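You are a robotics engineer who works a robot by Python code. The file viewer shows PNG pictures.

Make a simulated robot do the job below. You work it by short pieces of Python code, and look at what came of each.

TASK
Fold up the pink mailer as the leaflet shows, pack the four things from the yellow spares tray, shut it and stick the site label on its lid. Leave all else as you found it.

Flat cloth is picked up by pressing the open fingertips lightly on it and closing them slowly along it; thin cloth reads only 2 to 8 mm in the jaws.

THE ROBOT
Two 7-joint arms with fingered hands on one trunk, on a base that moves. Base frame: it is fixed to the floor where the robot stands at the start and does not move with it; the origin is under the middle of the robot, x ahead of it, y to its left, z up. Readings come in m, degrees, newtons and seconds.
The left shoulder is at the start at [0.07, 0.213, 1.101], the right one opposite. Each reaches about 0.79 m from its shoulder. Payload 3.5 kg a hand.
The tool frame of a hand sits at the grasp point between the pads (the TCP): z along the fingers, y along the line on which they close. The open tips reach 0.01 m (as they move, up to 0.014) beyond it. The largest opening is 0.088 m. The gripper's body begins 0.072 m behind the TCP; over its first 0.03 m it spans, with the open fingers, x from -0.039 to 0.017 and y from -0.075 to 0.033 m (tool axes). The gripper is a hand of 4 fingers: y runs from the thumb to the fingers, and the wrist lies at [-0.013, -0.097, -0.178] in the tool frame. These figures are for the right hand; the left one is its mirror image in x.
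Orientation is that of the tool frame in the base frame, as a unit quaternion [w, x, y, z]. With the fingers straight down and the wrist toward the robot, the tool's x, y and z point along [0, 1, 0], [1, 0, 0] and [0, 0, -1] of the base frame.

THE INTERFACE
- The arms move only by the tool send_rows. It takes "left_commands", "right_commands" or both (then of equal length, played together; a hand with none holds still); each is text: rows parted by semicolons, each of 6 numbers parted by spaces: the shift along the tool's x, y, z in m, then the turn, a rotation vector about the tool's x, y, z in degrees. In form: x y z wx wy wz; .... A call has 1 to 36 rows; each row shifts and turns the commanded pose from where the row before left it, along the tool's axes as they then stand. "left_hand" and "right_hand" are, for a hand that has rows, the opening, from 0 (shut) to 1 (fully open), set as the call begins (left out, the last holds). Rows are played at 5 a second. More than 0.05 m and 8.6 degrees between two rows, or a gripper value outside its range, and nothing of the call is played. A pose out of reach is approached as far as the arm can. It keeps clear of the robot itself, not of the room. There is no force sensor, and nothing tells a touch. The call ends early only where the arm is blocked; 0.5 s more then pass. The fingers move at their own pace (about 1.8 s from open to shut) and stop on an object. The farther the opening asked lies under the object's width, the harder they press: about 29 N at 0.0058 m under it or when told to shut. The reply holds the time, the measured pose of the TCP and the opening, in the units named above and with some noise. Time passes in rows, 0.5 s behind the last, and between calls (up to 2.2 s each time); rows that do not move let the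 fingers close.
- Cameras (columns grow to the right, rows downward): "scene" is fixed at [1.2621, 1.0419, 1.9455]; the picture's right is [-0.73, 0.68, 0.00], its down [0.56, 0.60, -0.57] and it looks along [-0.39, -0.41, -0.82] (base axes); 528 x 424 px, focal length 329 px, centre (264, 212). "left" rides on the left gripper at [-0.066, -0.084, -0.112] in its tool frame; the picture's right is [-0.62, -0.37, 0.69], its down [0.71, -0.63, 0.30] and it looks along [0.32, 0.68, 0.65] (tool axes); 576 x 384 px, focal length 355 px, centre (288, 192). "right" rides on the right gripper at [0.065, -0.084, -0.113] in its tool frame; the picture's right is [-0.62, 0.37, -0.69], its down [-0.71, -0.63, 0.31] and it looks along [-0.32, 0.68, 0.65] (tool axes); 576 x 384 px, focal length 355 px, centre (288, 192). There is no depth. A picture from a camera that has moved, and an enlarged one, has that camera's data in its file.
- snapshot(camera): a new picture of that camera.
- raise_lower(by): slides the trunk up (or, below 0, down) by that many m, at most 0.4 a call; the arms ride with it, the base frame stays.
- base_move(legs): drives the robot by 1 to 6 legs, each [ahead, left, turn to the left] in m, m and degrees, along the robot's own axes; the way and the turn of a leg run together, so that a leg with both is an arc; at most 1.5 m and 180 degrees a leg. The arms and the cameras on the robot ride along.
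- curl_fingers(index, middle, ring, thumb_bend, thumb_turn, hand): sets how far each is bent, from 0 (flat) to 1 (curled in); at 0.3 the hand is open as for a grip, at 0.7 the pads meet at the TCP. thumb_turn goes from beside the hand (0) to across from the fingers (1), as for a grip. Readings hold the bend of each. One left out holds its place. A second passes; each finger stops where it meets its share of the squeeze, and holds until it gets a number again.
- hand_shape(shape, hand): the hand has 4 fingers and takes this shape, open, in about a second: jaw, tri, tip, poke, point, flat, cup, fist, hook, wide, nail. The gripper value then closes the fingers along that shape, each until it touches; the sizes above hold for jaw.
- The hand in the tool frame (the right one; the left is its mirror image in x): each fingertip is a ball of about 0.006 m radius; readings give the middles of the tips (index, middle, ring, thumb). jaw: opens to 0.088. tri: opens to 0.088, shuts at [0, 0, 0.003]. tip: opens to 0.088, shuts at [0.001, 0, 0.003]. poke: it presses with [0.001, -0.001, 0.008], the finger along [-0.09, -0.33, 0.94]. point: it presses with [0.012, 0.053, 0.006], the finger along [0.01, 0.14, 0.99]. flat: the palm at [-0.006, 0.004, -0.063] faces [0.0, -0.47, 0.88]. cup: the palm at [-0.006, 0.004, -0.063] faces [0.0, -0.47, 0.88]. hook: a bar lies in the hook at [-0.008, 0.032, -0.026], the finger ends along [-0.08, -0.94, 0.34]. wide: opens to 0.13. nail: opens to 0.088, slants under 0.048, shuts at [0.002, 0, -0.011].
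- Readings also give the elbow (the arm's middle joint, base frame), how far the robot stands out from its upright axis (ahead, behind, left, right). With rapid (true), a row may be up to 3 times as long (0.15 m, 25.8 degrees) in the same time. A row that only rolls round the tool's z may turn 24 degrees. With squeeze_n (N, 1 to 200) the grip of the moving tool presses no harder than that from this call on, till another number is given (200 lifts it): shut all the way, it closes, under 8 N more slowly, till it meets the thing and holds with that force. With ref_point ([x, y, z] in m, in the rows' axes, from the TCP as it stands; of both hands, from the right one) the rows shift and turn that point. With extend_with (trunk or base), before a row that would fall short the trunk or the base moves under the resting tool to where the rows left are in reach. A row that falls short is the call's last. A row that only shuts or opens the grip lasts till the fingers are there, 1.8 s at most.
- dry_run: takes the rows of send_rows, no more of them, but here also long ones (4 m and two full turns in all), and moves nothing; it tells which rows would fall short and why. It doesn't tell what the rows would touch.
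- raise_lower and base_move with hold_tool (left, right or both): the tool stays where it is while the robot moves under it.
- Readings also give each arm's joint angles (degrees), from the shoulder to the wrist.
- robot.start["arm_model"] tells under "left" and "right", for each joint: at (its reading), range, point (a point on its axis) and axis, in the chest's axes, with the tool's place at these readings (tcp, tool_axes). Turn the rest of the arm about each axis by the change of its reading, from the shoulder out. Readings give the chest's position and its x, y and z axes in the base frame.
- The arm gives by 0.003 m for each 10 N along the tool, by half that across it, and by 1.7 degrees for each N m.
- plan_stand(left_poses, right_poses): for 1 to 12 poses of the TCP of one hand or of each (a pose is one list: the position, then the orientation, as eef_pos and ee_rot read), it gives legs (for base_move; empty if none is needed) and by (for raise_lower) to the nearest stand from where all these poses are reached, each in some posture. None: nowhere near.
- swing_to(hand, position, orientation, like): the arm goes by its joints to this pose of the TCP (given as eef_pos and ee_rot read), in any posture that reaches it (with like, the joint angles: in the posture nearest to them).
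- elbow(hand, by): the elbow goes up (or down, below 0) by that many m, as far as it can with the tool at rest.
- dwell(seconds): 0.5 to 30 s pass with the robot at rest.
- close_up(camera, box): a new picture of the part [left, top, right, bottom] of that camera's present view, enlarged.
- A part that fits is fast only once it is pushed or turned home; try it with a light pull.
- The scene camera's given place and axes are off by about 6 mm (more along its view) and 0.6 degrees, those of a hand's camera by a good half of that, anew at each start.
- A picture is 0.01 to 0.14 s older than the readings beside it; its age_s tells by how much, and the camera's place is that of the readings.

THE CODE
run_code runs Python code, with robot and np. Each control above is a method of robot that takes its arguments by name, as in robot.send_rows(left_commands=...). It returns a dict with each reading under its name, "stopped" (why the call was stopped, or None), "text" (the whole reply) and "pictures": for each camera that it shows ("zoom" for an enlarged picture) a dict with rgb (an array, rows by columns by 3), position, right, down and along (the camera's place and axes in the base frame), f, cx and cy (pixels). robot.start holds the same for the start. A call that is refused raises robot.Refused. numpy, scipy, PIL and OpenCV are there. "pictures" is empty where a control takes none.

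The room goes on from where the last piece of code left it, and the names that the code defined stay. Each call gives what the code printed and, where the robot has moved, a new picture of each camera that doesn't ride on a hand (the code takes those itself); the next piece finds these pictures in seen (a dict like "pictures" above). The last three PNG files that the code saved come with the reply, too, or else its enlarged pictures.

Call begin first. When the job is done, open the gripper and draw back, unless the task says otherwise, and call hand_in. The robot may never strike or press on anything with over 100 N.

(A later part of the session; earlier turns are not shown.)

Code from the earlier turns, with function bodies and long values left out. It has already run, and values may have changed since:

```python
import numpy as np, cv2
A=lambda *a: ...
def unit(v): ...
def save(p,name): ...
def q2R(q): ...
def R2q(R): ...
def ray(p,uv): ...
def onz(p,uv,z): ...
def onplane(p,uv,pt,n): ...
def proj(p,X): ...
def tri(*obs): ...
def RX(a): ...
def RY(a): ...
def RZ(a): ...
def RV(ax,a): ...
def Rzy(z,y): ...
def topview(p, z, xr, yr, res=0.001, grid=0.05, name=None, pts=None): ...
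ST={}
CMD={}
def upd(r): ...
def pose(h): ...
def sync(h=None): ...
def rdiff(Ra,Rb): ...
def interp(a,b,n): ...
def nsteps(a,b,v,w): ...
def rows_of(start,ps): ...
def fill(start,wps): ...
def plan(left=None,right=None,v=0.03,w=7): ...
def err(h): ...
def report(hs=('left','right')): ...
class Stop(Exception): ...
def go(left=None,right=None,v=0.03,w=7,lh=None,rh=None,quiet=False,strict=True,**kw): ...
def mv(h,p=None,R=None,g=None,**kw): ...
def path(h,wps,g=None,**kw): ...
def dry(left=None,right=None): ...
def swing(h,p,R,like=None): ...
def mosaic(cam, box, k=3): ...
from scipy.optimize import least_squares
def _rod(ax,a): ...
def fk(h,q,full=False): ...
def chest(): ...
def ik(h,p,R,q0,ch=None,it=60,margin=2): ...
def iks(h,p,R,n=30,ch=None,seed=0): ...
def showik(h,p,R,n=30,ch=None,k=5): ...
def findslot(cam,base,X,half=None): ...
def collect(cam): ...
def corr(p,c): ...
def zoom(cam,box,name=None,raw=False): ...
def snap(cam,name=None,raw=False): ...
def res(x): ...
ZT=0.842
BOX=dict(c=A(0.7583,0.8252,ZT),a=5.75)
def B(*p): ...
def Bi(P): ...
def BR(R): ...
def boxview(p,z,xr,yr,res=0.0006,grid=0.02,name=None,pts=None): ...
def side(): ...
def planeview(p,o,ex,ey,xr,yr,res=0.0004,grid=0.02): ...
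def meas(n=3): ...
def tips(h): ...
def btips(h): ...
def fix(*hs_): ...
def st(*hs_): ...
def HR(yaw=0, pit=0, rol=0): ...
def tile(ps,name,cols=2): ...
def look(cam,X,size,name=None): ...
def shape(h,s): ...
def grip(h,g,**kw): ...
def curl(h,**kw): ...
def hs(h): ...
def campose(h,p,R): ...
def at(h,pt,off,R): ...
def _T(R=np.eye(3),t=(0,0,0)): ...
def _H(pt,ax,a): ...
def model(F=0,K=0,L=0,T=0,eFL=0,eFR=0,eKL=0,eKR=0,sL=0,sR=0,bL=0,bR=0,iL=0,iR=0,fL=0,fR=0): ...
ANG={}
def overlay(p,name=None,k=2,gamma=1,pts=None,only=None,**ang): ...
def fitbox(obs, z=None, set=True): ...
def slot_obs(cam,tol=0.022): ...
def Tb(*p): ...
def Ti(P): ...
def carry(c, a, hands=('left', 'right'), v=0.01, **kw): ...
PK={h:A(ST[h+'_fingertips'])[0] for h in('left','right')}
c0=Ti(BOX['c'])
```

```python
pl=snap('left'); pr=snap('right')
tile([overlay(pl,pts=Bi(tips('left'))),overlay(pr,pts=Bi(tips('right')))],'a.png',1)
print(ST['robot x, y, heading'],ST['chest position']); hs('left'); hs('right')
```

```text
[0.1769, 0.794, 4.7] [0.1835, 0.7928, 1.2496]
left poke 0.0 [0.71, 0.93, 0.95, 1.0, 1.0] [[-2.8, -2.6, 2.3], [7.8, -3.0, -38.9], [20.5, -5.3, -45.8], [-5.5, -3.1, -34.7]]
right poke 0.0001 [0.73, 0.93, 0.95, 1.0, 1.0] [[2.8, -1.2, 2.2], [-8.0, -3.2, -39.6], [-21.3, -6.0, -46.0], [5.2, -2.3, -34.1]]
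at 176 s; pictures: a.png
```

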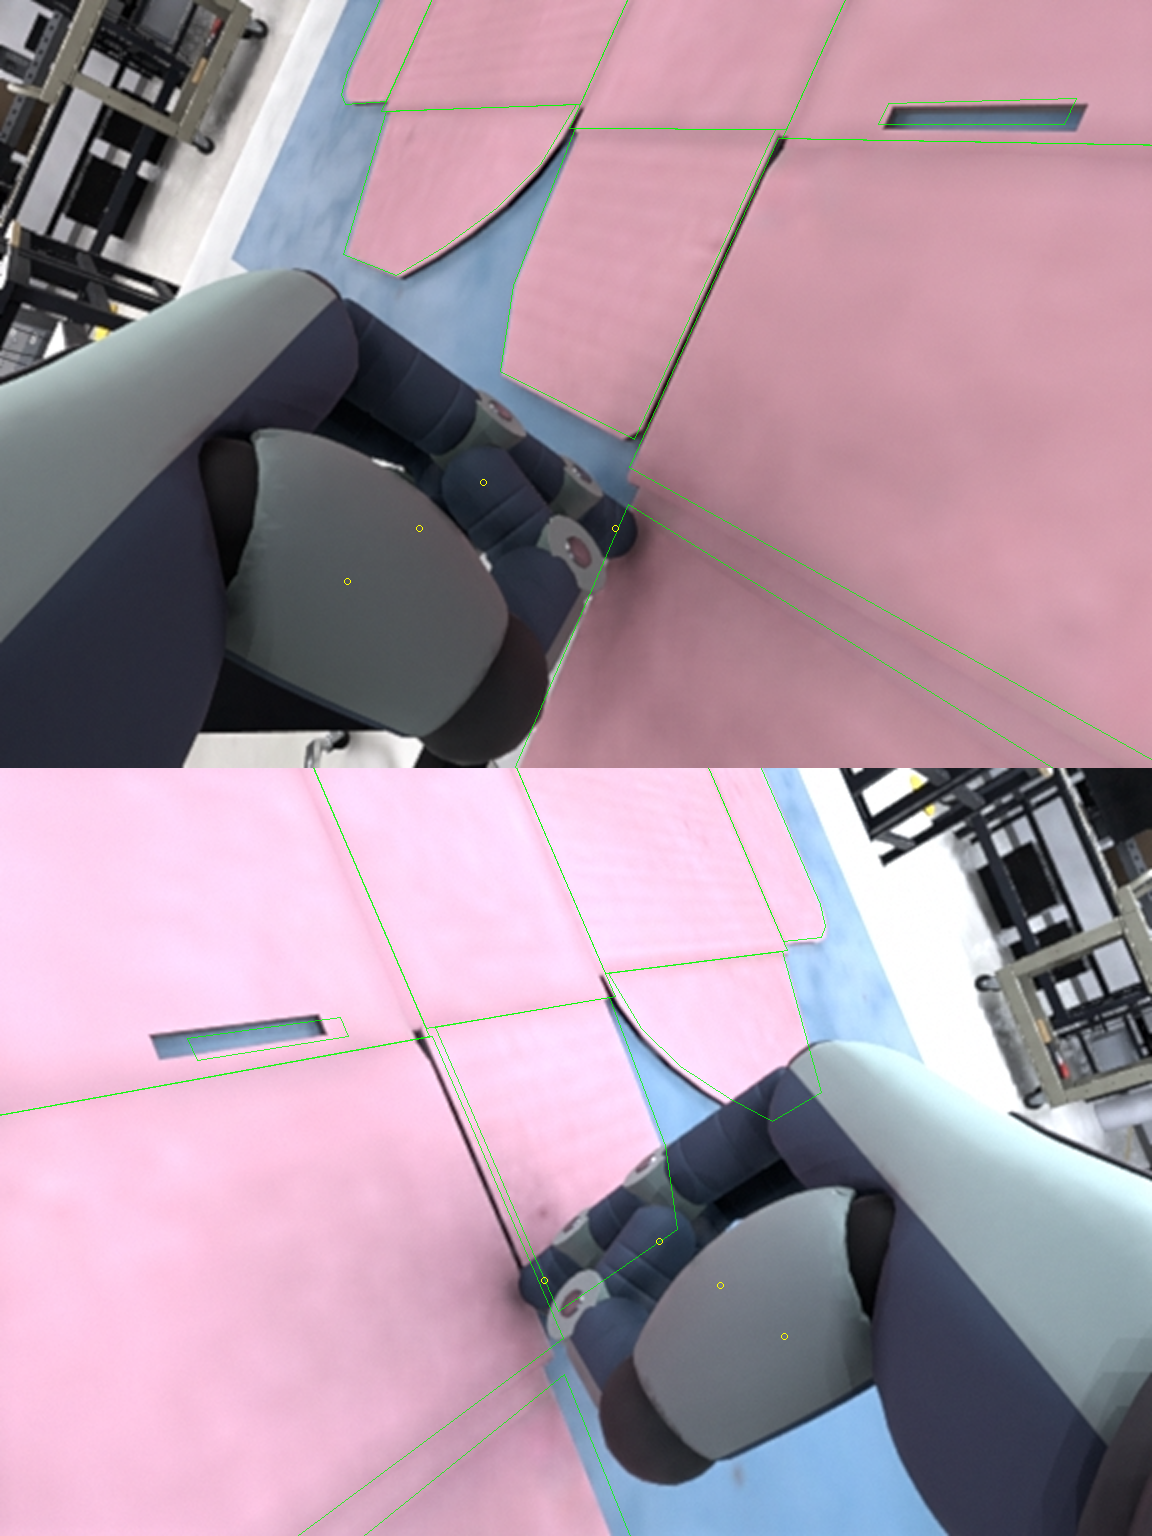

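```python
go(left=[(CMD['left'][0]+A(0,0,0.035),None)],right=[(CMD['right'][0]+A(0,0,0.035),None)],quiet=True)
for h in('left','right'): shape(h,'nail')
go(left=[None],right=[None],lh=0.45,rh=0.45,quiet=True); meas(2); hs('left'); hs('right')
NI={h:A(ST[h+'_fingertips'])[0] for h in('left','right')}
def both(x,y,z,yaw=15,pit=8,**kw):
    return go(left=[at('left',(x,y+0.01,z),NI['left'],HR(-yaw,pit))],right=[at('right',(x,-y,z),NI['right'],HR(yaw,pit))],quiet=True,**kw)
both(0.094,0.210,0.025); fix('left','right')
for z in (0.007,0.005,0.003,0.001):
    both(0.094,0.210,z,v=0.006); meas(2); print(z); st()
tile([look('left',B(0.09,0.21,0),0.1),look('right',B(0.09,-0.21,0),0.1)],'a.png')
```

```text
left nail 0.0393 [0.6, 0.93, 0.95, 0.4, 1.0] [[-0.3, 26.8, -11.5], [8.2, -2.8, -39.9], [20.5, -5.3, -45.8], [0.2, -26.1, -10.2]]
right nail 0.0401 [0.59, 0.93, 0.95, 0.39, 1.0] [[1.1, 25.6, -9.9], [-7.6, -3.5, -40.4], [-21.3, -6.0, -46.0], [-0.2, -26.0, -12.0]]
0.007
left B [ 67.3 226.6  -2.1] err [ 0.4 -1.  -1.4] rot [0.  0.1 0. ] op 0.0393 tips [[94.4, 219.0, 5.5], [72.2, 233.7, 37.8], [73.8, 246.0, 44.0], [43.8, 233.1, 11.7]] J [95, 27, 34, 71, 16, -1, -50]
right B [  69.4 -219.1    0.4] err [ 1.  -1.1 -0.4] rot [ 0.1  0.1 -0.2] op 0.0401 tips [[95.0, -211.2, 6.6], [73.5, -226.0, 40.9], [75.4, -239.6, 46.8], [46.2, -225.5, 15.9]] J [100, 6, 3, 71, -6, -2, -20]
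0.005
left B [ 66.9 225.9  -3.1] err [ 0.  -1.7 -0.5] rot [ 0.  -0.1  0.1] op 0.0397 tips [[91.7, 218.8, 4.6], [71.6, 233.1, 36.8], [73.2, 245.4, 43.0], [43.3, 232.4, 10.5]] J [94, 27, 34, 70, 15, -1, -50]
right B [  67.8 -218.8   -2.2] err [-0.7 -0.8 -1. ] rot [ 0.1  0.1 -0.2] op 0.0401 tips [[93.3, -210.9, 4.0], [71.8, -225.7, 38.2], [73.7, -239.3, 44.1], [44.5, -225.2, 13.3]] J [100, 6, 3, 71, -6, -2, -20]
0.003
left B [ 67.  225.9  -3. ] err [ 0.1 -1.7  1.7] rot [ 0.1 -0.6 -0.1] op 0.0394 tips [[91.8, 217.4, 3.8], [71.3, 233.0, 37.0], [72.9, 245.3, 43.2], [43.3, 232.4, 10.5]] J [94, 27, 34, 70, 15, -1, -50]
right B [  68.8 -219.    -2.3] err [ 0.3 -1.1  0.9] rot [ 0.2 -0.1 -0.2] op 0.0402 tips [[94.1, -211.4, 5.5], [72.7, -226.0, 38.1], [74.5, -239.7, 44.0], [45.5, -225.4, 13.1]] J [100, 6, 3, 71, -6, -2, -20]
0.001
left B [ 67.2 225.9  -3.7] err [ 0.3 -1.7  3. ] rot [-0.2 -0.6 -0.1] op 0.0394 tips [[93.6, 218.0, 4.0], [71.6, 233.3, 36.3], [73.2, 245.6, 42.4], [43.5, 232.5, 9.8]] J [94, 27, 34, 70, 15, -1, -50]
right B [  68.7 -218.6   -3.3] err [ 0.2 -0.6  1.9] rot [-0.1 -0.1 -0.1] op 0.0399 tips [[94.1, -210.6, 3.5], [72.6, -225.3, 37.2], [74.5, -238.9, 43.1], [45.4, -224.9, 12.1]] J [100, 6, 3, 70, -6, -2, -20]
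at 194 s; pictures: scene, a.png
```

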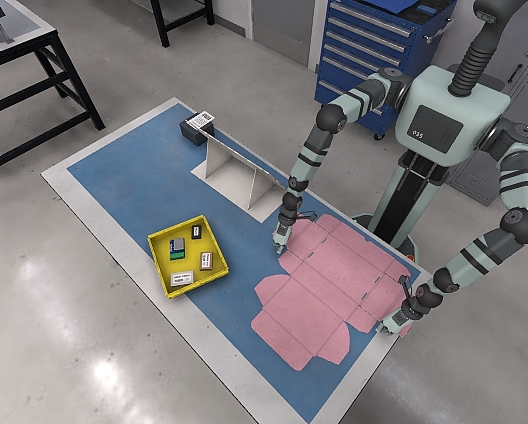

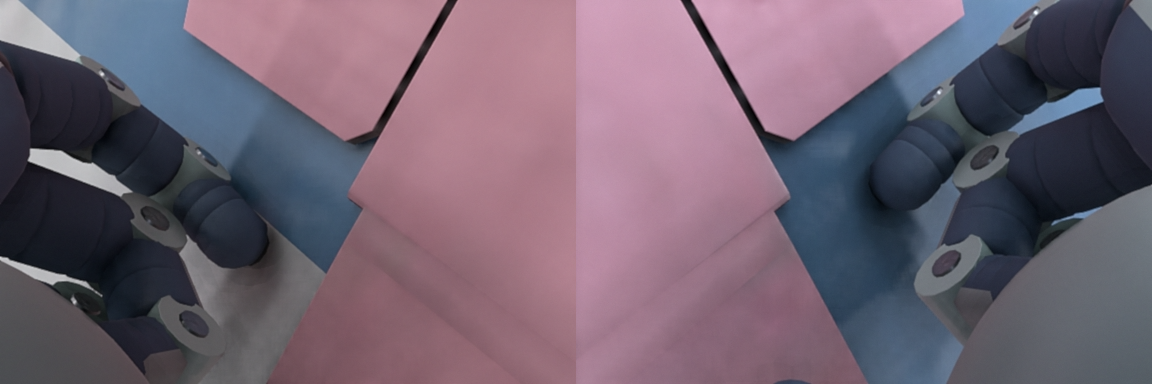

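```python
both(0.094,0.210,0.0035,v=0.006); both(0.079,0.210,0.0035,v=0.006)
c0=Ti(BOX['c']); print(c0)
carry(Tb(0.112,c0[1],0),3.7,v=0.008); meas(1); st()
print(BOX); fitbox(slot_obs('scene')); print(Ti(BOX['c']))
overlay(zoom('scene',[245,180,460,380]),'a.png')
tile([look('left',B(0.08,0.21,0),0.1),look('right',B(0.08,-0.21,0),0.1)],'b.png')
```

```text
[ 0.2038 -0.2743  0.    ]
left B [ 52.8 226.   -3.4] err [ 0.9 -1.5  0.8] rot [ 0.2 -0.2 -0. ] op 0.0396 tips [[77.8, 218.9, 4.1], [57.5, 233.1, 36.5], [59.1, 245.4, 42.8], [29.2, 232.5, 10.3]] J [101, 39, 30, 99, 14, 17, -53]
right B [  50.7 -218.3   -3.5] err [-2.8 -0.3 -0.8] rot [-0.2  0.3 -0.5] op 0.0405 tips [[76.2, -210.5, 3.5], [54.8, -225.0, 37.0], [56.7, -238.7, 42.9], [27.7, -223.4, 12.8]] J [109, 7, 1, 102, -7, 21, -22]
{'c': array([0.6175, 0.8445, 0.842 ]), 'a': 3.7}
box [0.6139 0.8462 3.6315] res mm [-0.1  0.  -0.2 -0.2  0.1  0.2  0.2 -0. ]
[ 0.1085 -0.2724  0.    ]
at 199 s; pictures: scene, a.png, b.png
```

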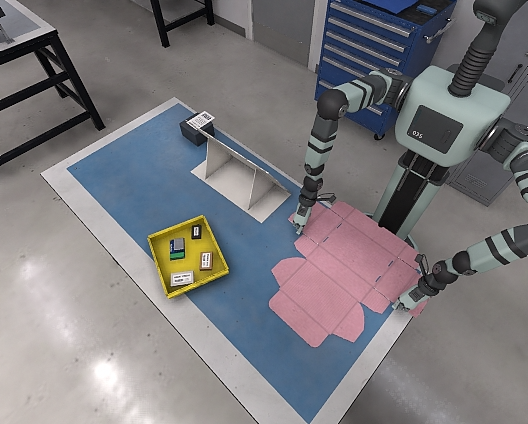

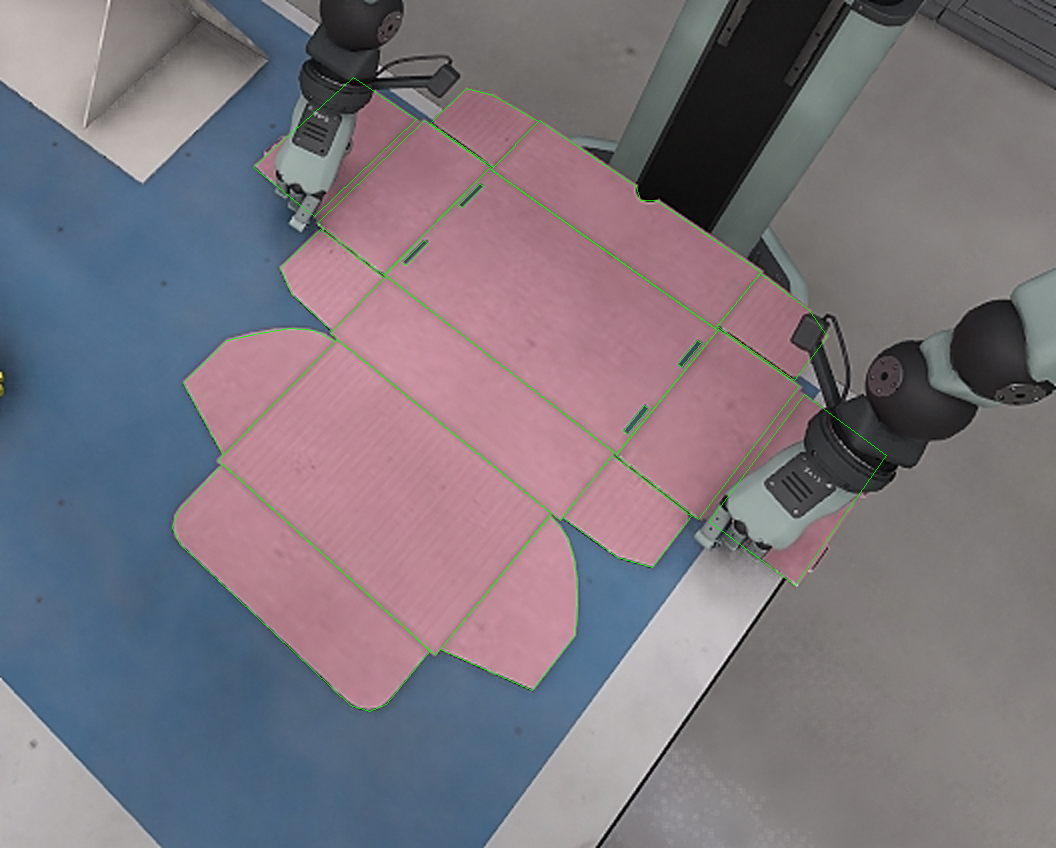

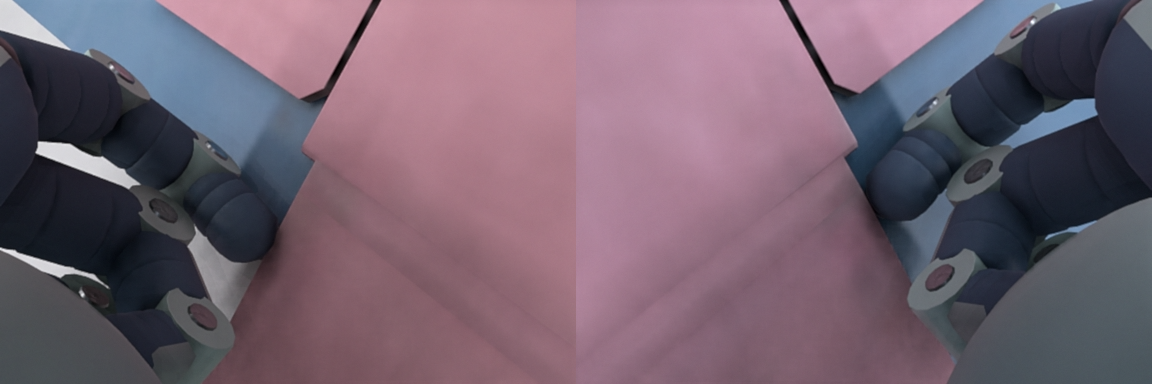

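```python
go(left=[(CMD['left'][0]+A(0.006,0,0.004),None),(CMD['left'][0]+A(0.01,0,0.08),None)],right=[(CMD['right'][0]+A(0.006,0,0.004),None),(CMD['right'][0]+A(0.01,0,0.08),None)],quiet=True)
go(left=[(B(0.10,0.12,0.10),HR(-50))],right=[(B(0.10,-0.14,0.10),HR(25))],quiet=True)
r=upd(robot.base_move(legs=[[-0.11,0.02,-1]])); sync(); print(ST['robot x, y, heading'],r['stopped'])
shape('left','jaw'); grip('right',0.5); meas(2); sync(); TH=A(ST['right_fingertips'])[3]
Rn=HR(8,-18)
dry(right=[at('right',(-0.19,-0.06,0.05),TH,Rn),at('right',(-0.19,-0.06,-0.016),TH,Rn),at('right',(-0.148,-0.06,-0.016),TH,Rn),at('right',(-0.08,-0.06,0.07),TH,Rn)],left=[(B(0.035,0.065,0.03),HR(-60))]*4)
```

```text
[0.0647, 0.8056, 3.5] None
every row is in reach
left fingertips at the last pose, as now bent (base frame): [[0.668, 0.869, 0.87], [0.681, 0.877, 0.87], [0.692, 0.883, 0.873], [0.617, 0.953, 0.872]]
right fingertips at the last pose, as now bent (base frame): [[0.589, 0.792, 0.928], [0.553, 0.776, 0.947], [0.551, 0.762, 0.952], [0.536, 0.782, 0.913]]
at 207 s; pictures: scene
```

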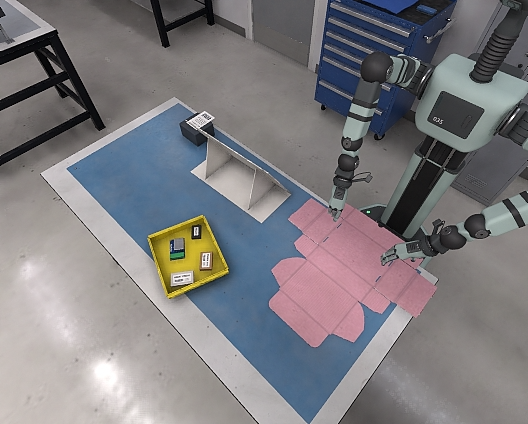

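```python
Rn=HR(8,-30)
go(right=[at('right',(-0.175,-0.06,0.05),TH,Rn)],left=[(B(0.035,0.065,0.03),HR(-60))],lh=0.45,quiet=True); fix('left','right')
mv('left',B(0.035,0.065,0.0075),v=0.006,quiet=True)
go(right=[at('right',(-0.175,-0.06,-0.014),TH,Rn)],v=0.012,quiet=True); meas(1); st()
go(right=[at('right',(-0.149,-0.06,-0.014),TH,Rn)],v=0.006,quiet=True); meas(1); st()
overlay(snap('right'),'a.png')
```

```text
left B [34.9 63.2  9.7] err [-0.1 -1.8  2.2] rot [-0.  -0.3 -0.3] op 0.0401 tips [[43.9, 38.6, 6.2], [55.7, 45.1, 7.4], [66.8, 51.1, 10.5], [21.6, 85.8, 7.8]] J [91, 15, 38, 67, 2, -15, -79]
right B [-145.7  -54.5   -7.7] err [0.2 2.4 2.7] rot [ 0.2 -0.1 -0.6] op 0.0432 tips [[-126.1, -50.7, 14.9], [-167.9, -65.2, 25.4], [-171.0, -79.5, 29.0], [-174.8, -57.3, -11.4]] J [74, 7, 41, 111, 42, 99, -3]
left B [34.7 62.8 10. ] err [-0.3 -2.2  2.5] rot [-0.  -0.4 -0.3] op 0.0388 tips [[43.0, 38.7, 6.7], [55.9, 45.0, 6.1], [66.7, 50.7, 10.8], [21.9, 85.3, 7.6]] J [91, 16, 38, 67, 2, -15, -79]
right B [-118.8  -54.5  -10.2] err [1.1 2.4 0.2] rot [ 0.2 -0.1 -0.6] op 0.0432 tips [[-99.2, -50.8, 12.4], [-140.9, -65.2, 22.9], [-144.1, -79.5, 26.5], [-147.9, -57.3, -13.9]] J [78, 4, 38, 108, 41, 93, 1]
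at 215 s; pictures: scene, a.png
```

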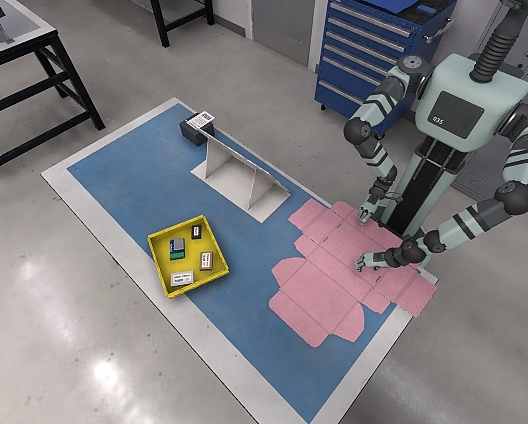

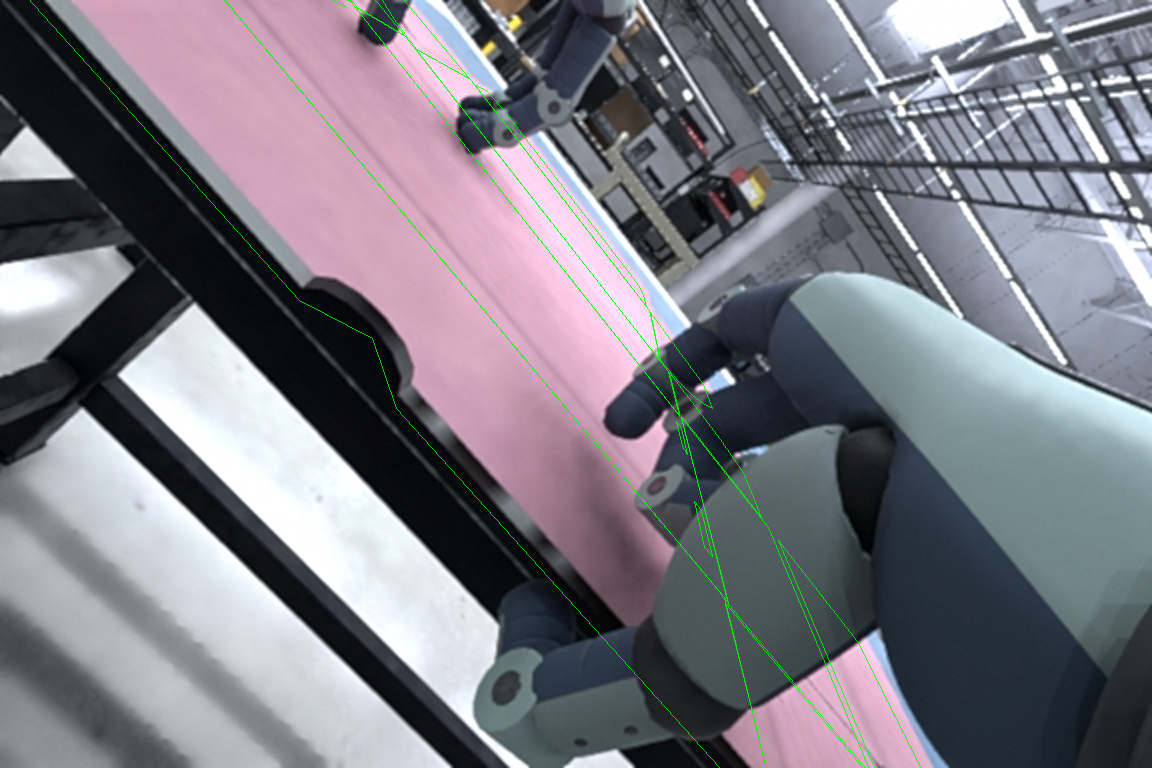

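```python
def fpt(th,r,y,d=0.0075):
    t=np.radians(th); return (-0.079-r*np.cos(t)-d*np.sin(t),y,-0.001+r*np.sin(t)-d*np.cos(t))
wp=[at('right',(-0.145,-0.06,-0.014),TH,Rn)]+[at('right',fpt(th,0.066,-0.06),TH,HR(8,-30+th*0.15)) for th in range(0,51,5)]
go(right=wp,v=0.008,quiet=True); meas(1); st()
overlay(snap('right'),'a.png',F=50); overlay(zoom('scene',[280,170,440,300]),'b.png',F=50)
```

```text
left B [36.6 63.  15.1] err [ 1.6 -2.   7.6] rot [ 0.2 -0.4 -0.2] op 0.0405 tips [[45.3, 38.5, 12.0], [57.4, 45.0, 11.6], [68.5, 51.0, 15.9], [24.0, 85.9, 12.6]] J [92, 15, 38, 67, 2, -16, -78]
right B [-99.5 -56.8  43.4] err [-1.6  0.1 -1.1] rot [-0.  -0.1  0.2] op 0.0436 tips [[-77.2, -52.2, 63.2], [-117.0, -66.9, 79.3], [-119.5, -81.1, 83.6], [-130.2, -60.8, 42.2]] J [86, 15, 51, 117, 46, 80, -10]
at 219 s; pictures: scene, a.png, b.png
```

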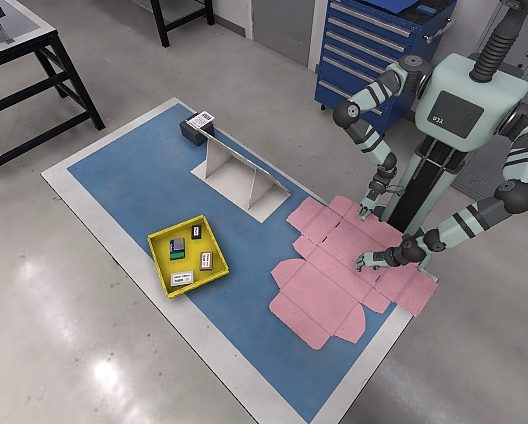

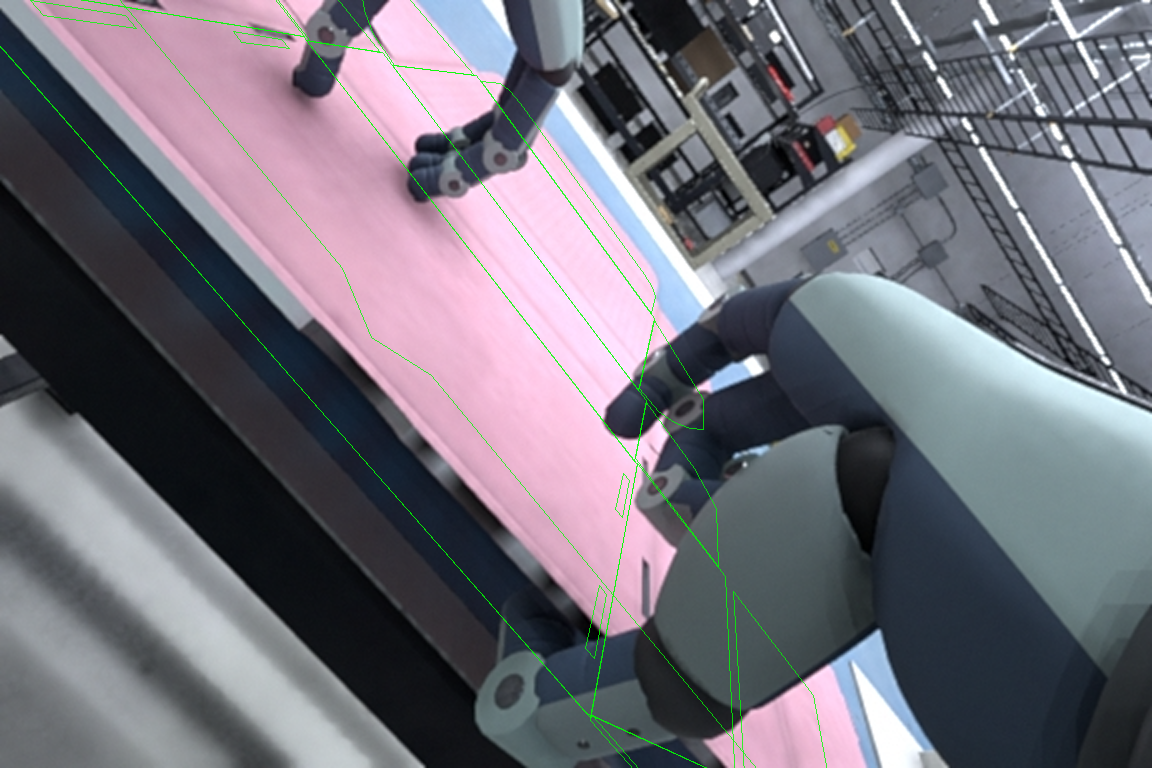

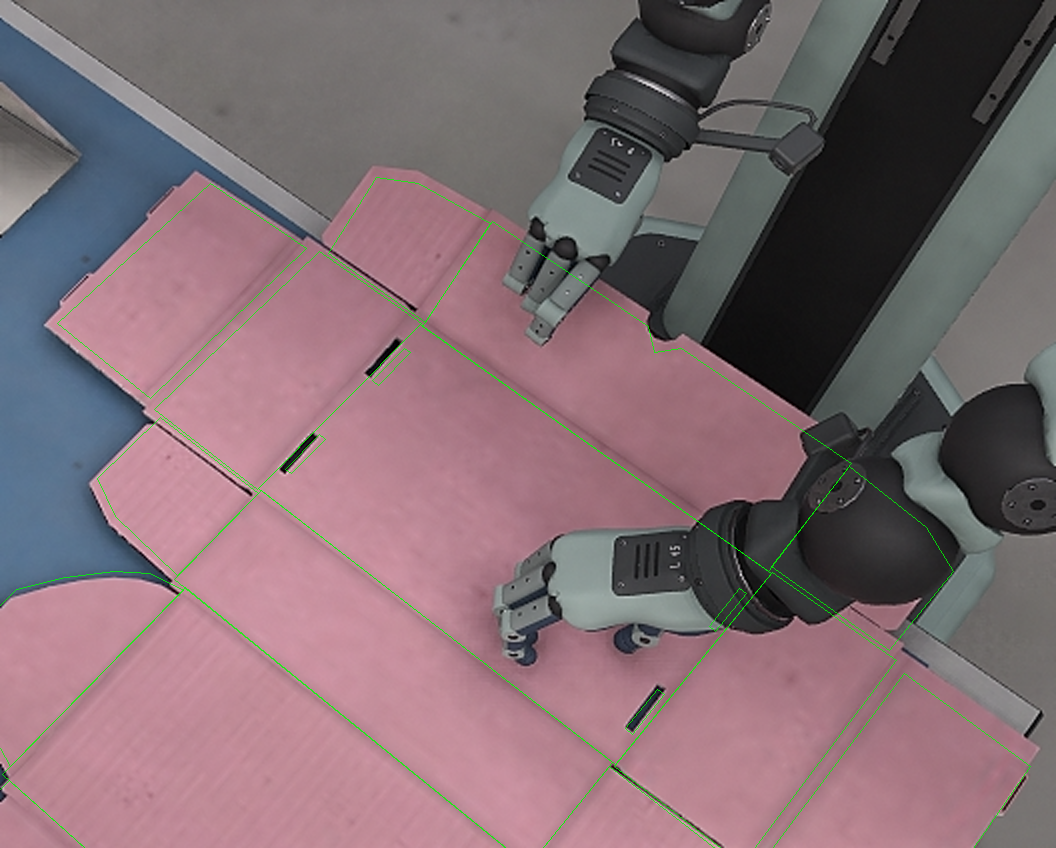

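```python
wp=[at('right',fpt(th,0.066,-0.06),TH,HR(8,-30+th*0.15)) for th in range(45,-1,-5)]+[at('right',(-0.145,-0.06,-0.014),TH,Rn)]
go(right=wp,v=0.008,quiet=True); meas(1); st()
mv('left',B(0.035,0.065,0.03),quiet=True)
mv('left',B(-0.035,0.045,0.03),HR(-75),quiet=True)
fitbox(slot_obs('scene'))
overlay(snap('right'),'a.png',F=0); overlay(zoom('scene',[280,170,440,300]),'b.png',F=0)
```

```text
left B [35.8 64.3 10.4] err [ 0.8 -0.7  2.9] rot [ 0.1 -0.4 -0.3] op 0.0397 tips [[44.6, 39.8, 7.3], [56.6, 46.3, 6.9], [67.8, 52.3, 11.2], [23.1, 87.5, 8.4]] J [91, 15, 38, 67, 2, -15, -79]
right B [-116.7  -56.    -8.9] err [-0.8  0.9  1.5] rot [ 0.2 -0.  -0.1] op 0.0435 tips [[-97.1, -52.0, 13.7], [-138.7, -66.8, 24.3], [-141.7, -81.1, 27.8], [-147.7, -60.7, -13.7]] J [79, 3, 36, 108, 40, 92, 1]
box [0.6153 0.8456 4.1007] res mm [-0.2  0.1 -0.1 -0.3  0.2  0.2  0.2  0.1]
at 224 s; pictures: scene, a.png, b.png
```

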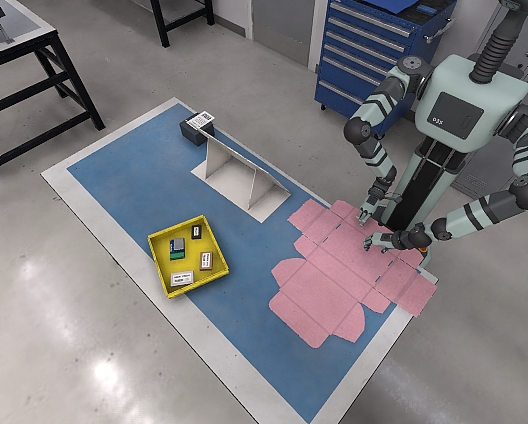

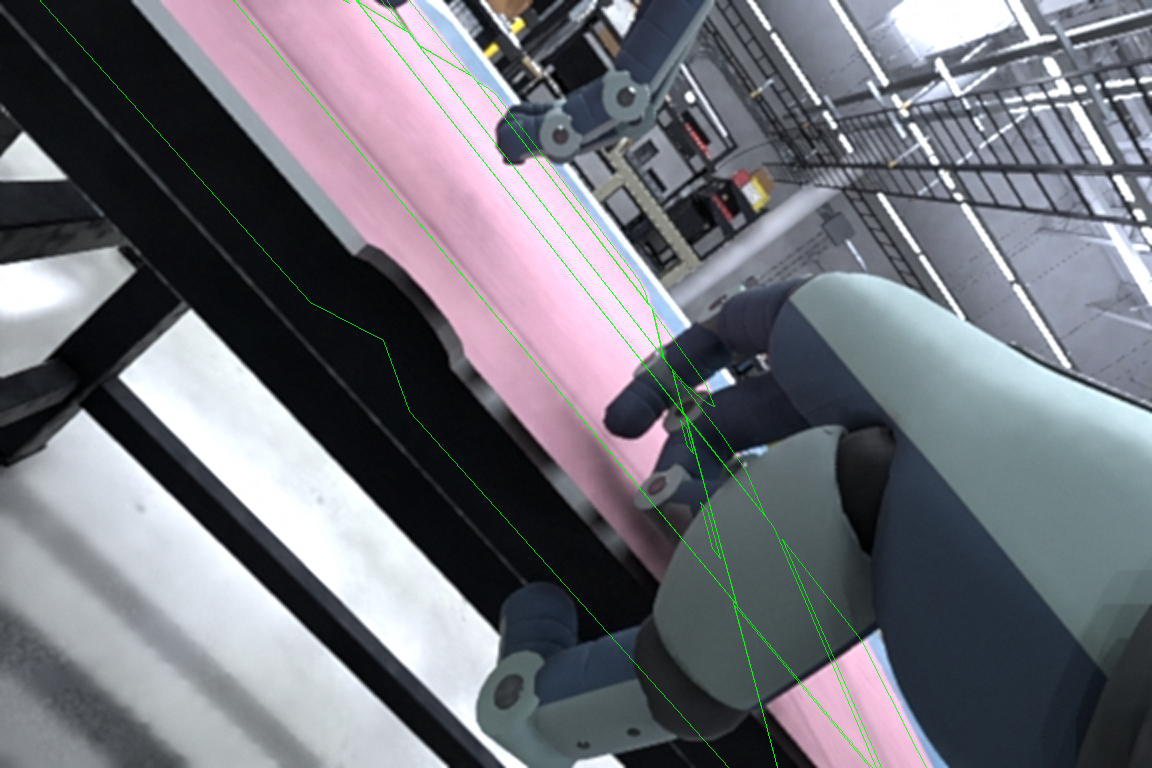

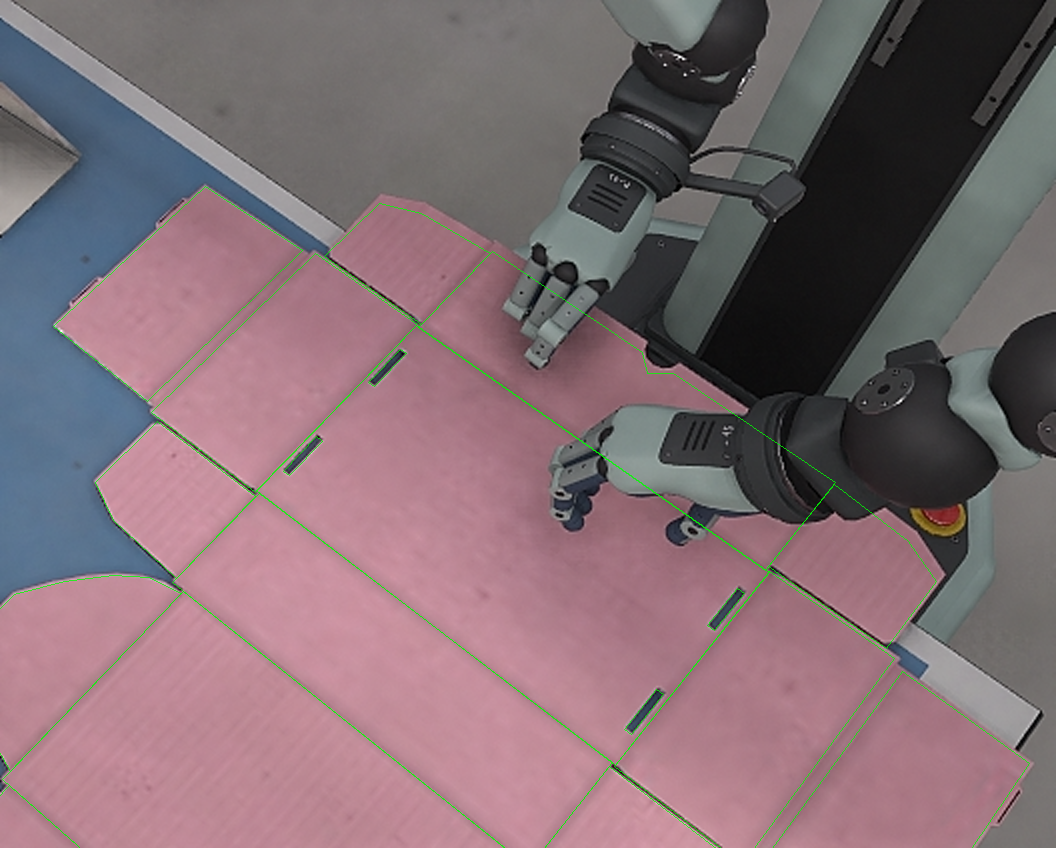

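```python
mv('left',B(-0.035,0.045,0.0065),HR(-75),v=0.006,quiet=True); meas(1); st('left')
wp=[at('right',fpt(th,0.066,-0.06),TH,HR(8,-30+th*0.15)) for th in range(0,51,5)]
go(right=wp,v=0.008,quiet=True); meas(1); st()
a=overlay(snap('right'),F=50,k=1)
wp=[at('right',fpt(th,0.066,-0.06),TH,HR(8,-30+th*0.15)) for th in range(55,96,5)]
go(right=wp,v=0.008,quiet=True); meas(1); st()
tile([a,overlay(snap('right'),F=95,k=1),overlay(snap('left'),F=95,k=1)],'a.png'); overlay(zoom('scene',[280,170,440,300]),'b.png',F=95)
```

```text
left B [-35.   45.4   9.9] err [-0.   0.4  3.4] rot [ 0.1 -0.3 -0.1] op 0.0407 tips [[-33.3, 19.5, 7.2], [-19.0, 23.3, 6.9], [-7.2, 25.6, 10.7], [-42.2, 73.3, 8.1]] J [96, 17, 34, 82, -1, -13, -88]
left B [-33.8  43.   11.1] err [ 1.2 -2.   4.6] rot [-0.1 -0.6  0. ] op 0.0401 tips [[-31.8, 16.7, 8.0], [-18.3, 21.0, 8.5], [-5.9, 23.2, 12.0], [-40.9, 67.0, 9.3]] J [95, 17, 35, 81, -2, -13, -88]
right B [-98.7 -55.7  44.6] err [-0.8  1.2  0.1] rot [ 0.2 -0.5 -0.2] op 0.0435 tips [[-76.5, -51.4, 64.5], [-116.5, -65.9, 80.4], [-119.0, -80.1, 84.6], [-128.7, -59.3, 44.7]] J [87, 13, 48, 116, 47, 80, -5]
left B [-34.5  43.2  11.5] err [ 0.5 -1.8  5. ] rot [-0.1 -0.6  0. ] op 0.0394 tips [[-32.2, 17.6, 7.5], [-18.3, 20.3, 8.1], [-6.6, 23.5, 12.4], [-41.9, 69.4, 8.0]] J [95, 17, 34, 81, -2, -13, -88]
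right B [-51.7 -56.   64.6] err [-0.   0.9  2.9] rot [-0.2 -0.3 -0.1] op 0.0435 tips [[-27.2, -51.2, 81.6], [-65.0, -65.4, 102.5], [-67.1, -79.5, 107.2], [-82.2, -59.7, 67.9]] J [98, 13, 47, 111, 40, 60, -11]
at 232 s; pictures: scene, a.png, b.png
```

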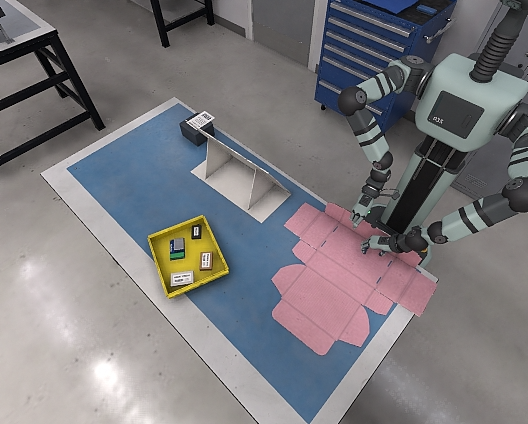

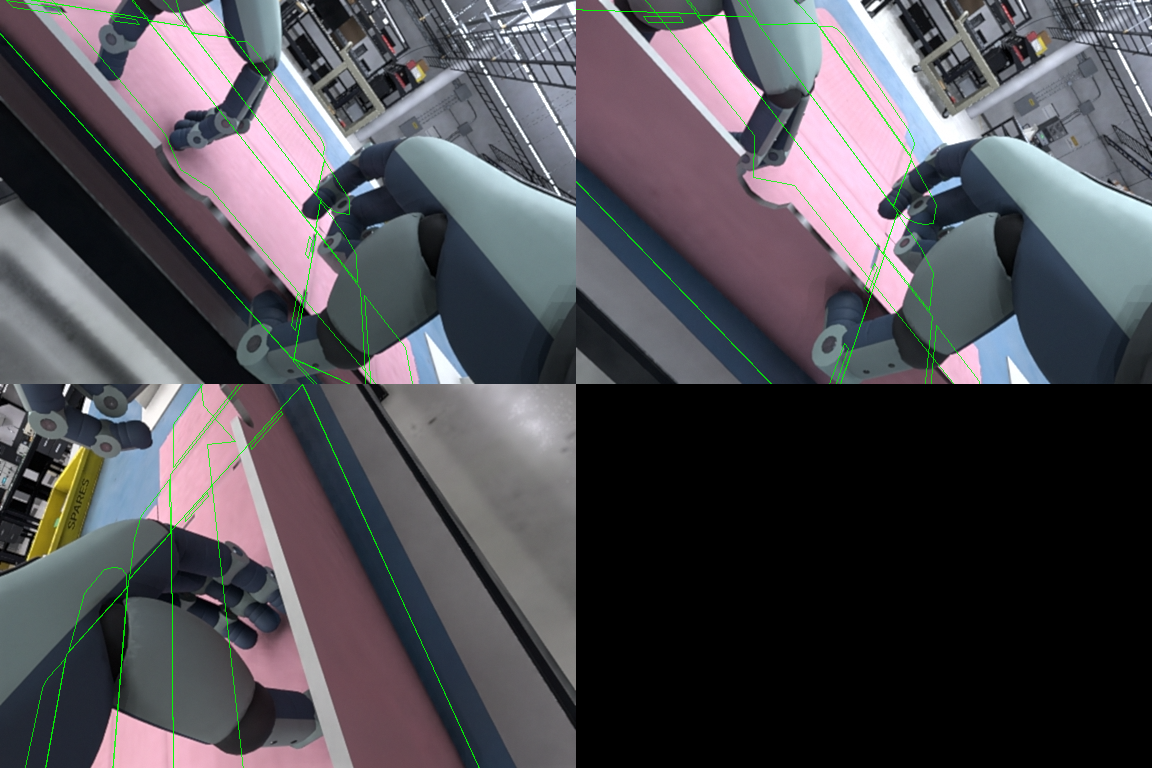

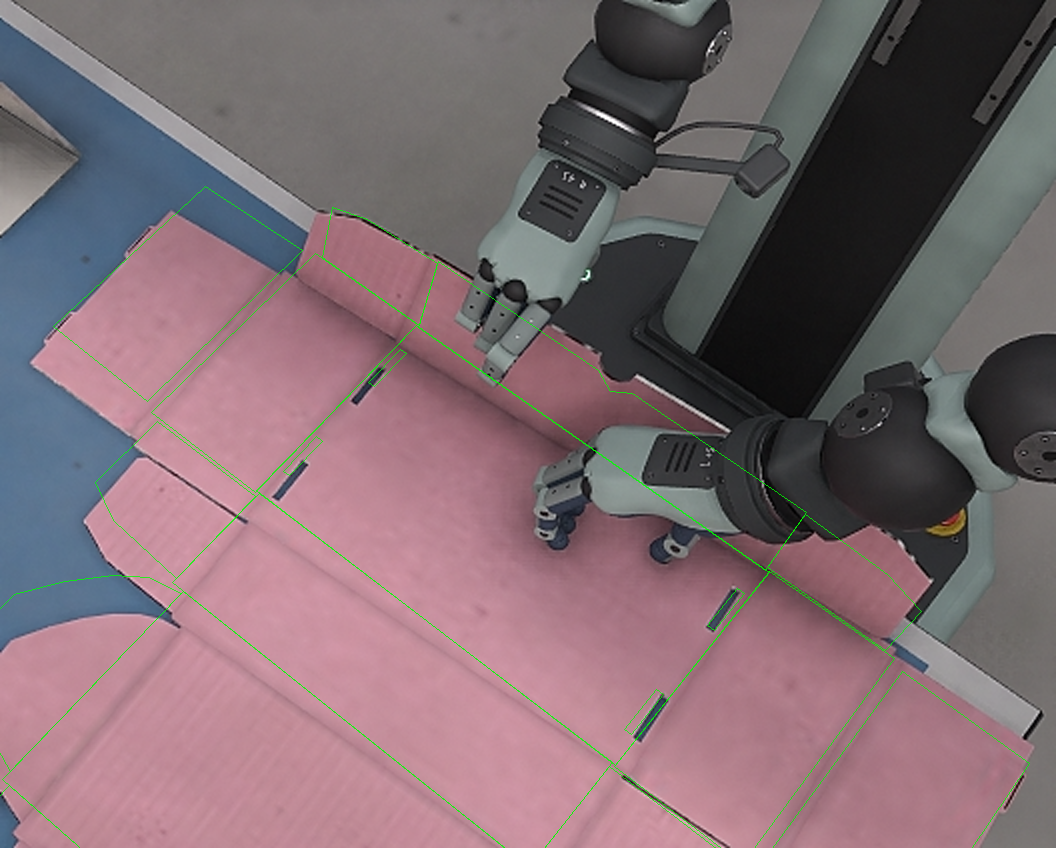

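```python
def fitang(obs,keys,box=False,set=True,x0=None):
    # obs: (picture, uv, panel, vertex)
    def r(x):
        a=dict(ANG); a.update(zip(keys,x)); M=model(**a); out=[]
        c,h=(A(x[-3],x[-2],ZT),x[-1]) if box else (BOX['c'],BOX['a'])
        for p,uv,n,i in obs:
            Q=M[n][i] if n else A(i)
            W=c+RZ(h)@Q; out+=list((proj(p,W)-A(uv))*np.linalg.norm(W-p['position'])/p['f']*1000)
        return out
    xx=list(x0 if x0 is not None else [ANG.get(k,0)+0.1 for k in keys])+([BOX['c'][0],BOX['c'][1],BOX['a']] if box else [])
    s=least_squares(r,xx,x_scale=[1]*len(keys)+([0.001,0.001,1] if box else [])); print(dict(zip(keys,np.round(s.x,1).tolist())),s.x[len(keys):],'res',np.round(s.fun,1))
    if set:
        ANG.update(zip(keys,[float(v) for v in s.x]))
        if box: BOX['c']=A(s.x[-3],s.x[-2],ZT); BOX['a']=s.x[-1]
o=slot_obs('scene'); print(len(o)); fitbox(o)
Z1=zoom('scene',[280,170,440,300])
ANG['F']=85; fitang([(Z1,(319/2,212/2),'eFR',2),(Z1,(932/2,579/2),'eFL',2)],['F'])
print(Bi(tips('right'))[3])
wp=[at('right',fpt(th,0.066,-0.06),TH,HR(5,-30+th*0.15)) for th in range(80,44,-5)]
go(right=wp,v=0.008,quiet=True); meas(1); st()
fitbox(slot_obs('scene'))
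Z1=zoom('scene',[280,170,440,300]); overlay(Z1,'a.png',F=60); overlay(snap('left'),'b.png',F=60)
```

```text
4
box [0.6255 0.8484 8.2668] res mm [-0.1  0.  -0.3 -0.2  0.2  0.2  0.2 -0. ]
{'F': 77.4} [] res [ 0.5 -0.3 -0.4  0.4]
[-0.0969 -0.0549  0.0679]
left B [-42.1  45.1  10.8] err [ 0.1 -1.   4.3] rot [-0.1 -0.6  0. ] op 0.0394 tips [[-42.3, 19.3, 7.3], [-29.0, 22.3, 8.3], [-15.7, 23.4, 11.7], [-47.5, 71.1, 7.2]] J [95, 17, 34, 81, -1, -13, -88]
right B [-100.2  -56.5   42.6] err [1.4 1.9 2.1] rot [ 0.1  0.  -0.5] op 0.0435 tips [[-77.9, -53.5, 62.6], [-118.7, -65.7, 78.3], [-122.1, -79.7, 82.5], [-131.7, -58.1, 42.8]] J [93, 10, 38, 116, 30, 77, -12]
box [0.6256 0.8485 8.31  ] res mm [-0.2  0.1 -0.3 -0.3  0.3  0.2  0.2  0. ]
at 234 s; pictures: scene, a.png, b.png
```

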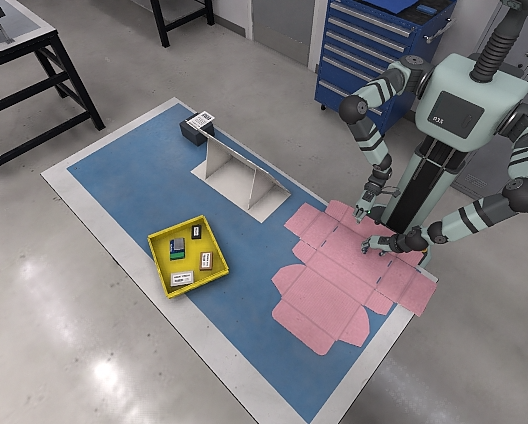

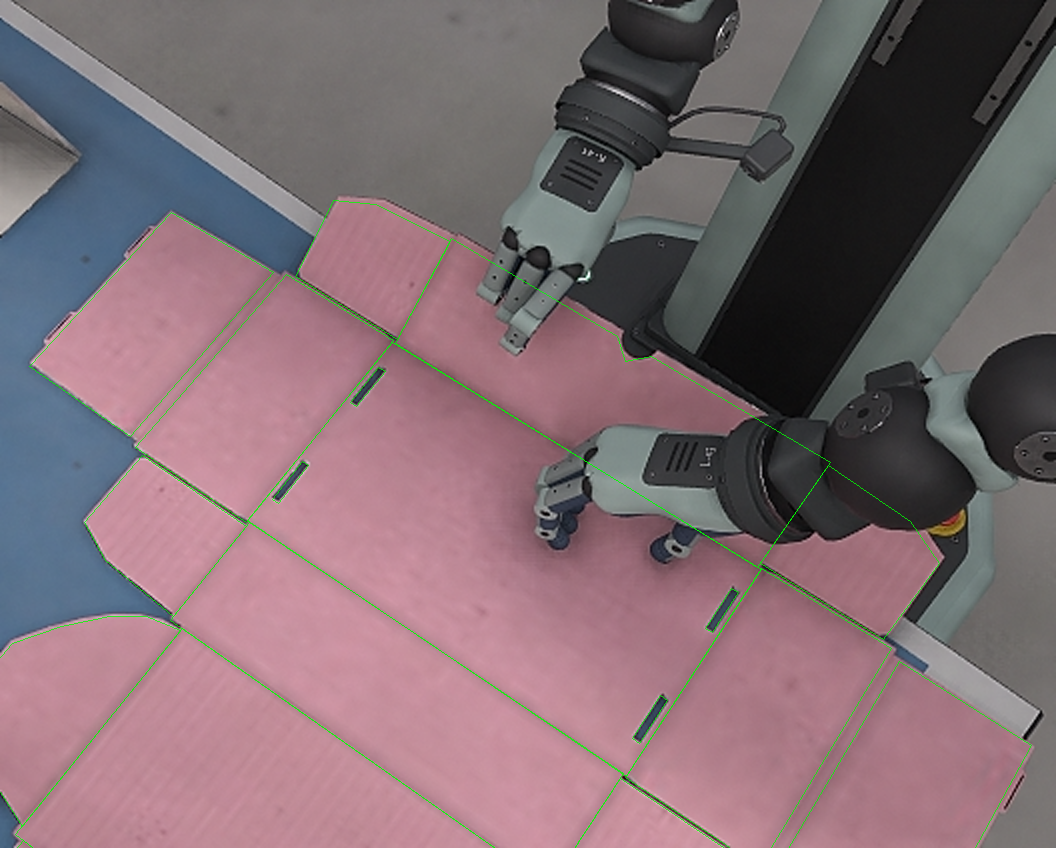

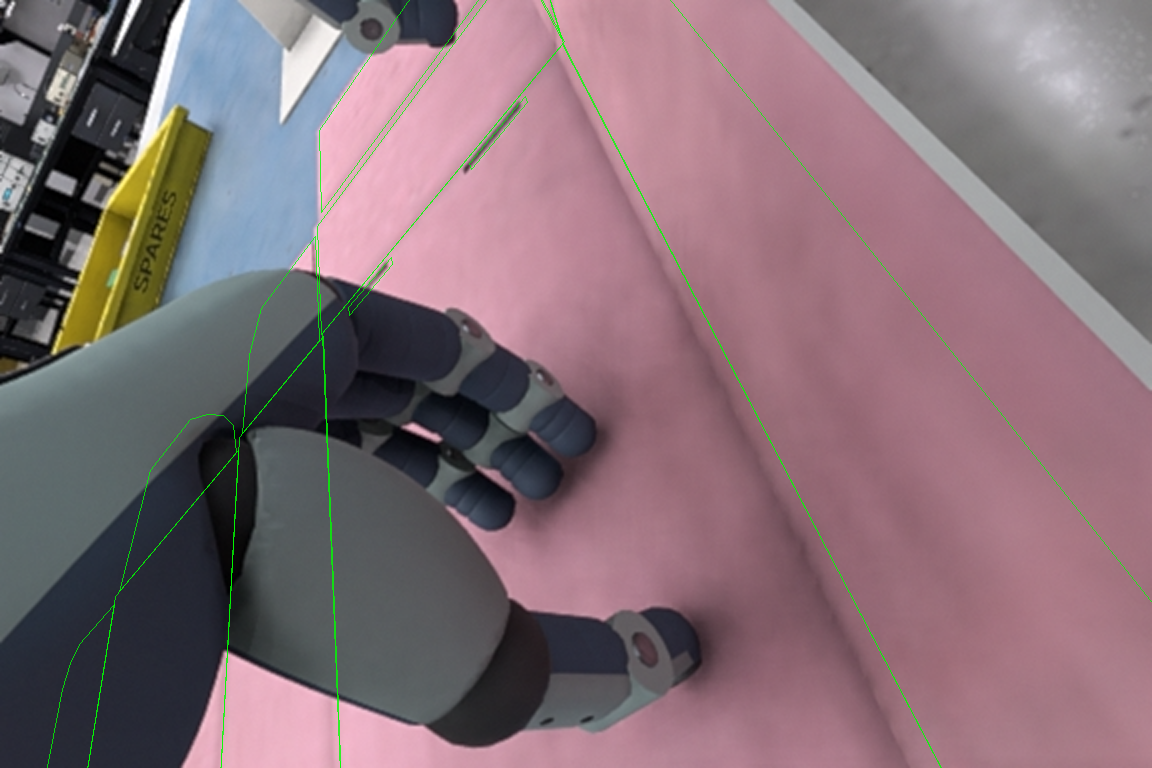

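```python
lib11=r'''
def fitang(obs,keys,box=False,set=True,x0=None):
    # obs: (picture, uv, panel, vertex) or (picture, uv, panel, (i,j)) for a point on that edge
    def r(x):
        a=dict(ANG); a.update(zip(keys,x)); M=model(**a); out=[]
        c,h=(A(x[-3],x[-2],ZT),x[-1]) if box else (BOX['c'],BOX['a'])
        for p,uv,n,i in obs:
            o,d=ray(p,uv)
            if n and isinstance(i,tuple):
                a_,b_=[c+RZ(h)@M[n][k] for k in i]; out.append(np.dot(a_-o,unit(np.cross(d,b_-a_)))*1000)
            else:
                W=c+RZ(h)@(M[n][i] if n else A(i)); out+=list((proj(p,W)-A(uv))*np.linalg.norm(W-p['position'])/p['f']*1000)
        return out
    xx=list(x0 if x0 is not None else [ANG.get(k,0)+0.1 for k in keys])+([BOX['c'][0],BOX['c'][1],BOX['a']] if box else [])
    s=least_squares(r,xx,x_scale=[1]*len(keys)+([0.001,0.001,1] if box else [])); print(dict(zip(keys,np.round(s.x,1).tolist())),s.x[len(keys):],'res',np.round(s.fun,1))
    if set:
        ANG.update(zip(keys,[float(v) for v in s.x]))
        if box: BOX['c']=A(s.x[-3],s.x[-2],ZT); BOX['a']=s.x[-1]
def fpt(th,r,y,d=0.0075):
    t=np.radians(th); return (-0.079-r*np.cos(t)-d*np.sin(t),y,-0.001+r*np.sin(t)-d*np.cos(t))
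def at(h,pt,off,R): return (B(pt)-R@A(off),R)
'''
open('lib.py','a').write(lib11); exec(lib11)
p=snap('left'); fitang([(p,(385,0),'F',(4,5)),(p,(576,195),'F',(4,5))],['F'],x0=[50])
go(right=[at('right',fpt(40,0.068,-0.06),TH,HR(5,-25)),at('right',fpt(36,0.085,-0.06),TH,HR(5,-25))],v=0.008,quiet=True); meas(2)
p=snap('left'); overlay(p,'a.png'); overlay(snap('right'),'b.png')
```

```text
{'F': 53.2} [] res [ 0.2 -0.2]
at 236 s; pictures: scene, a.png, b.png
```

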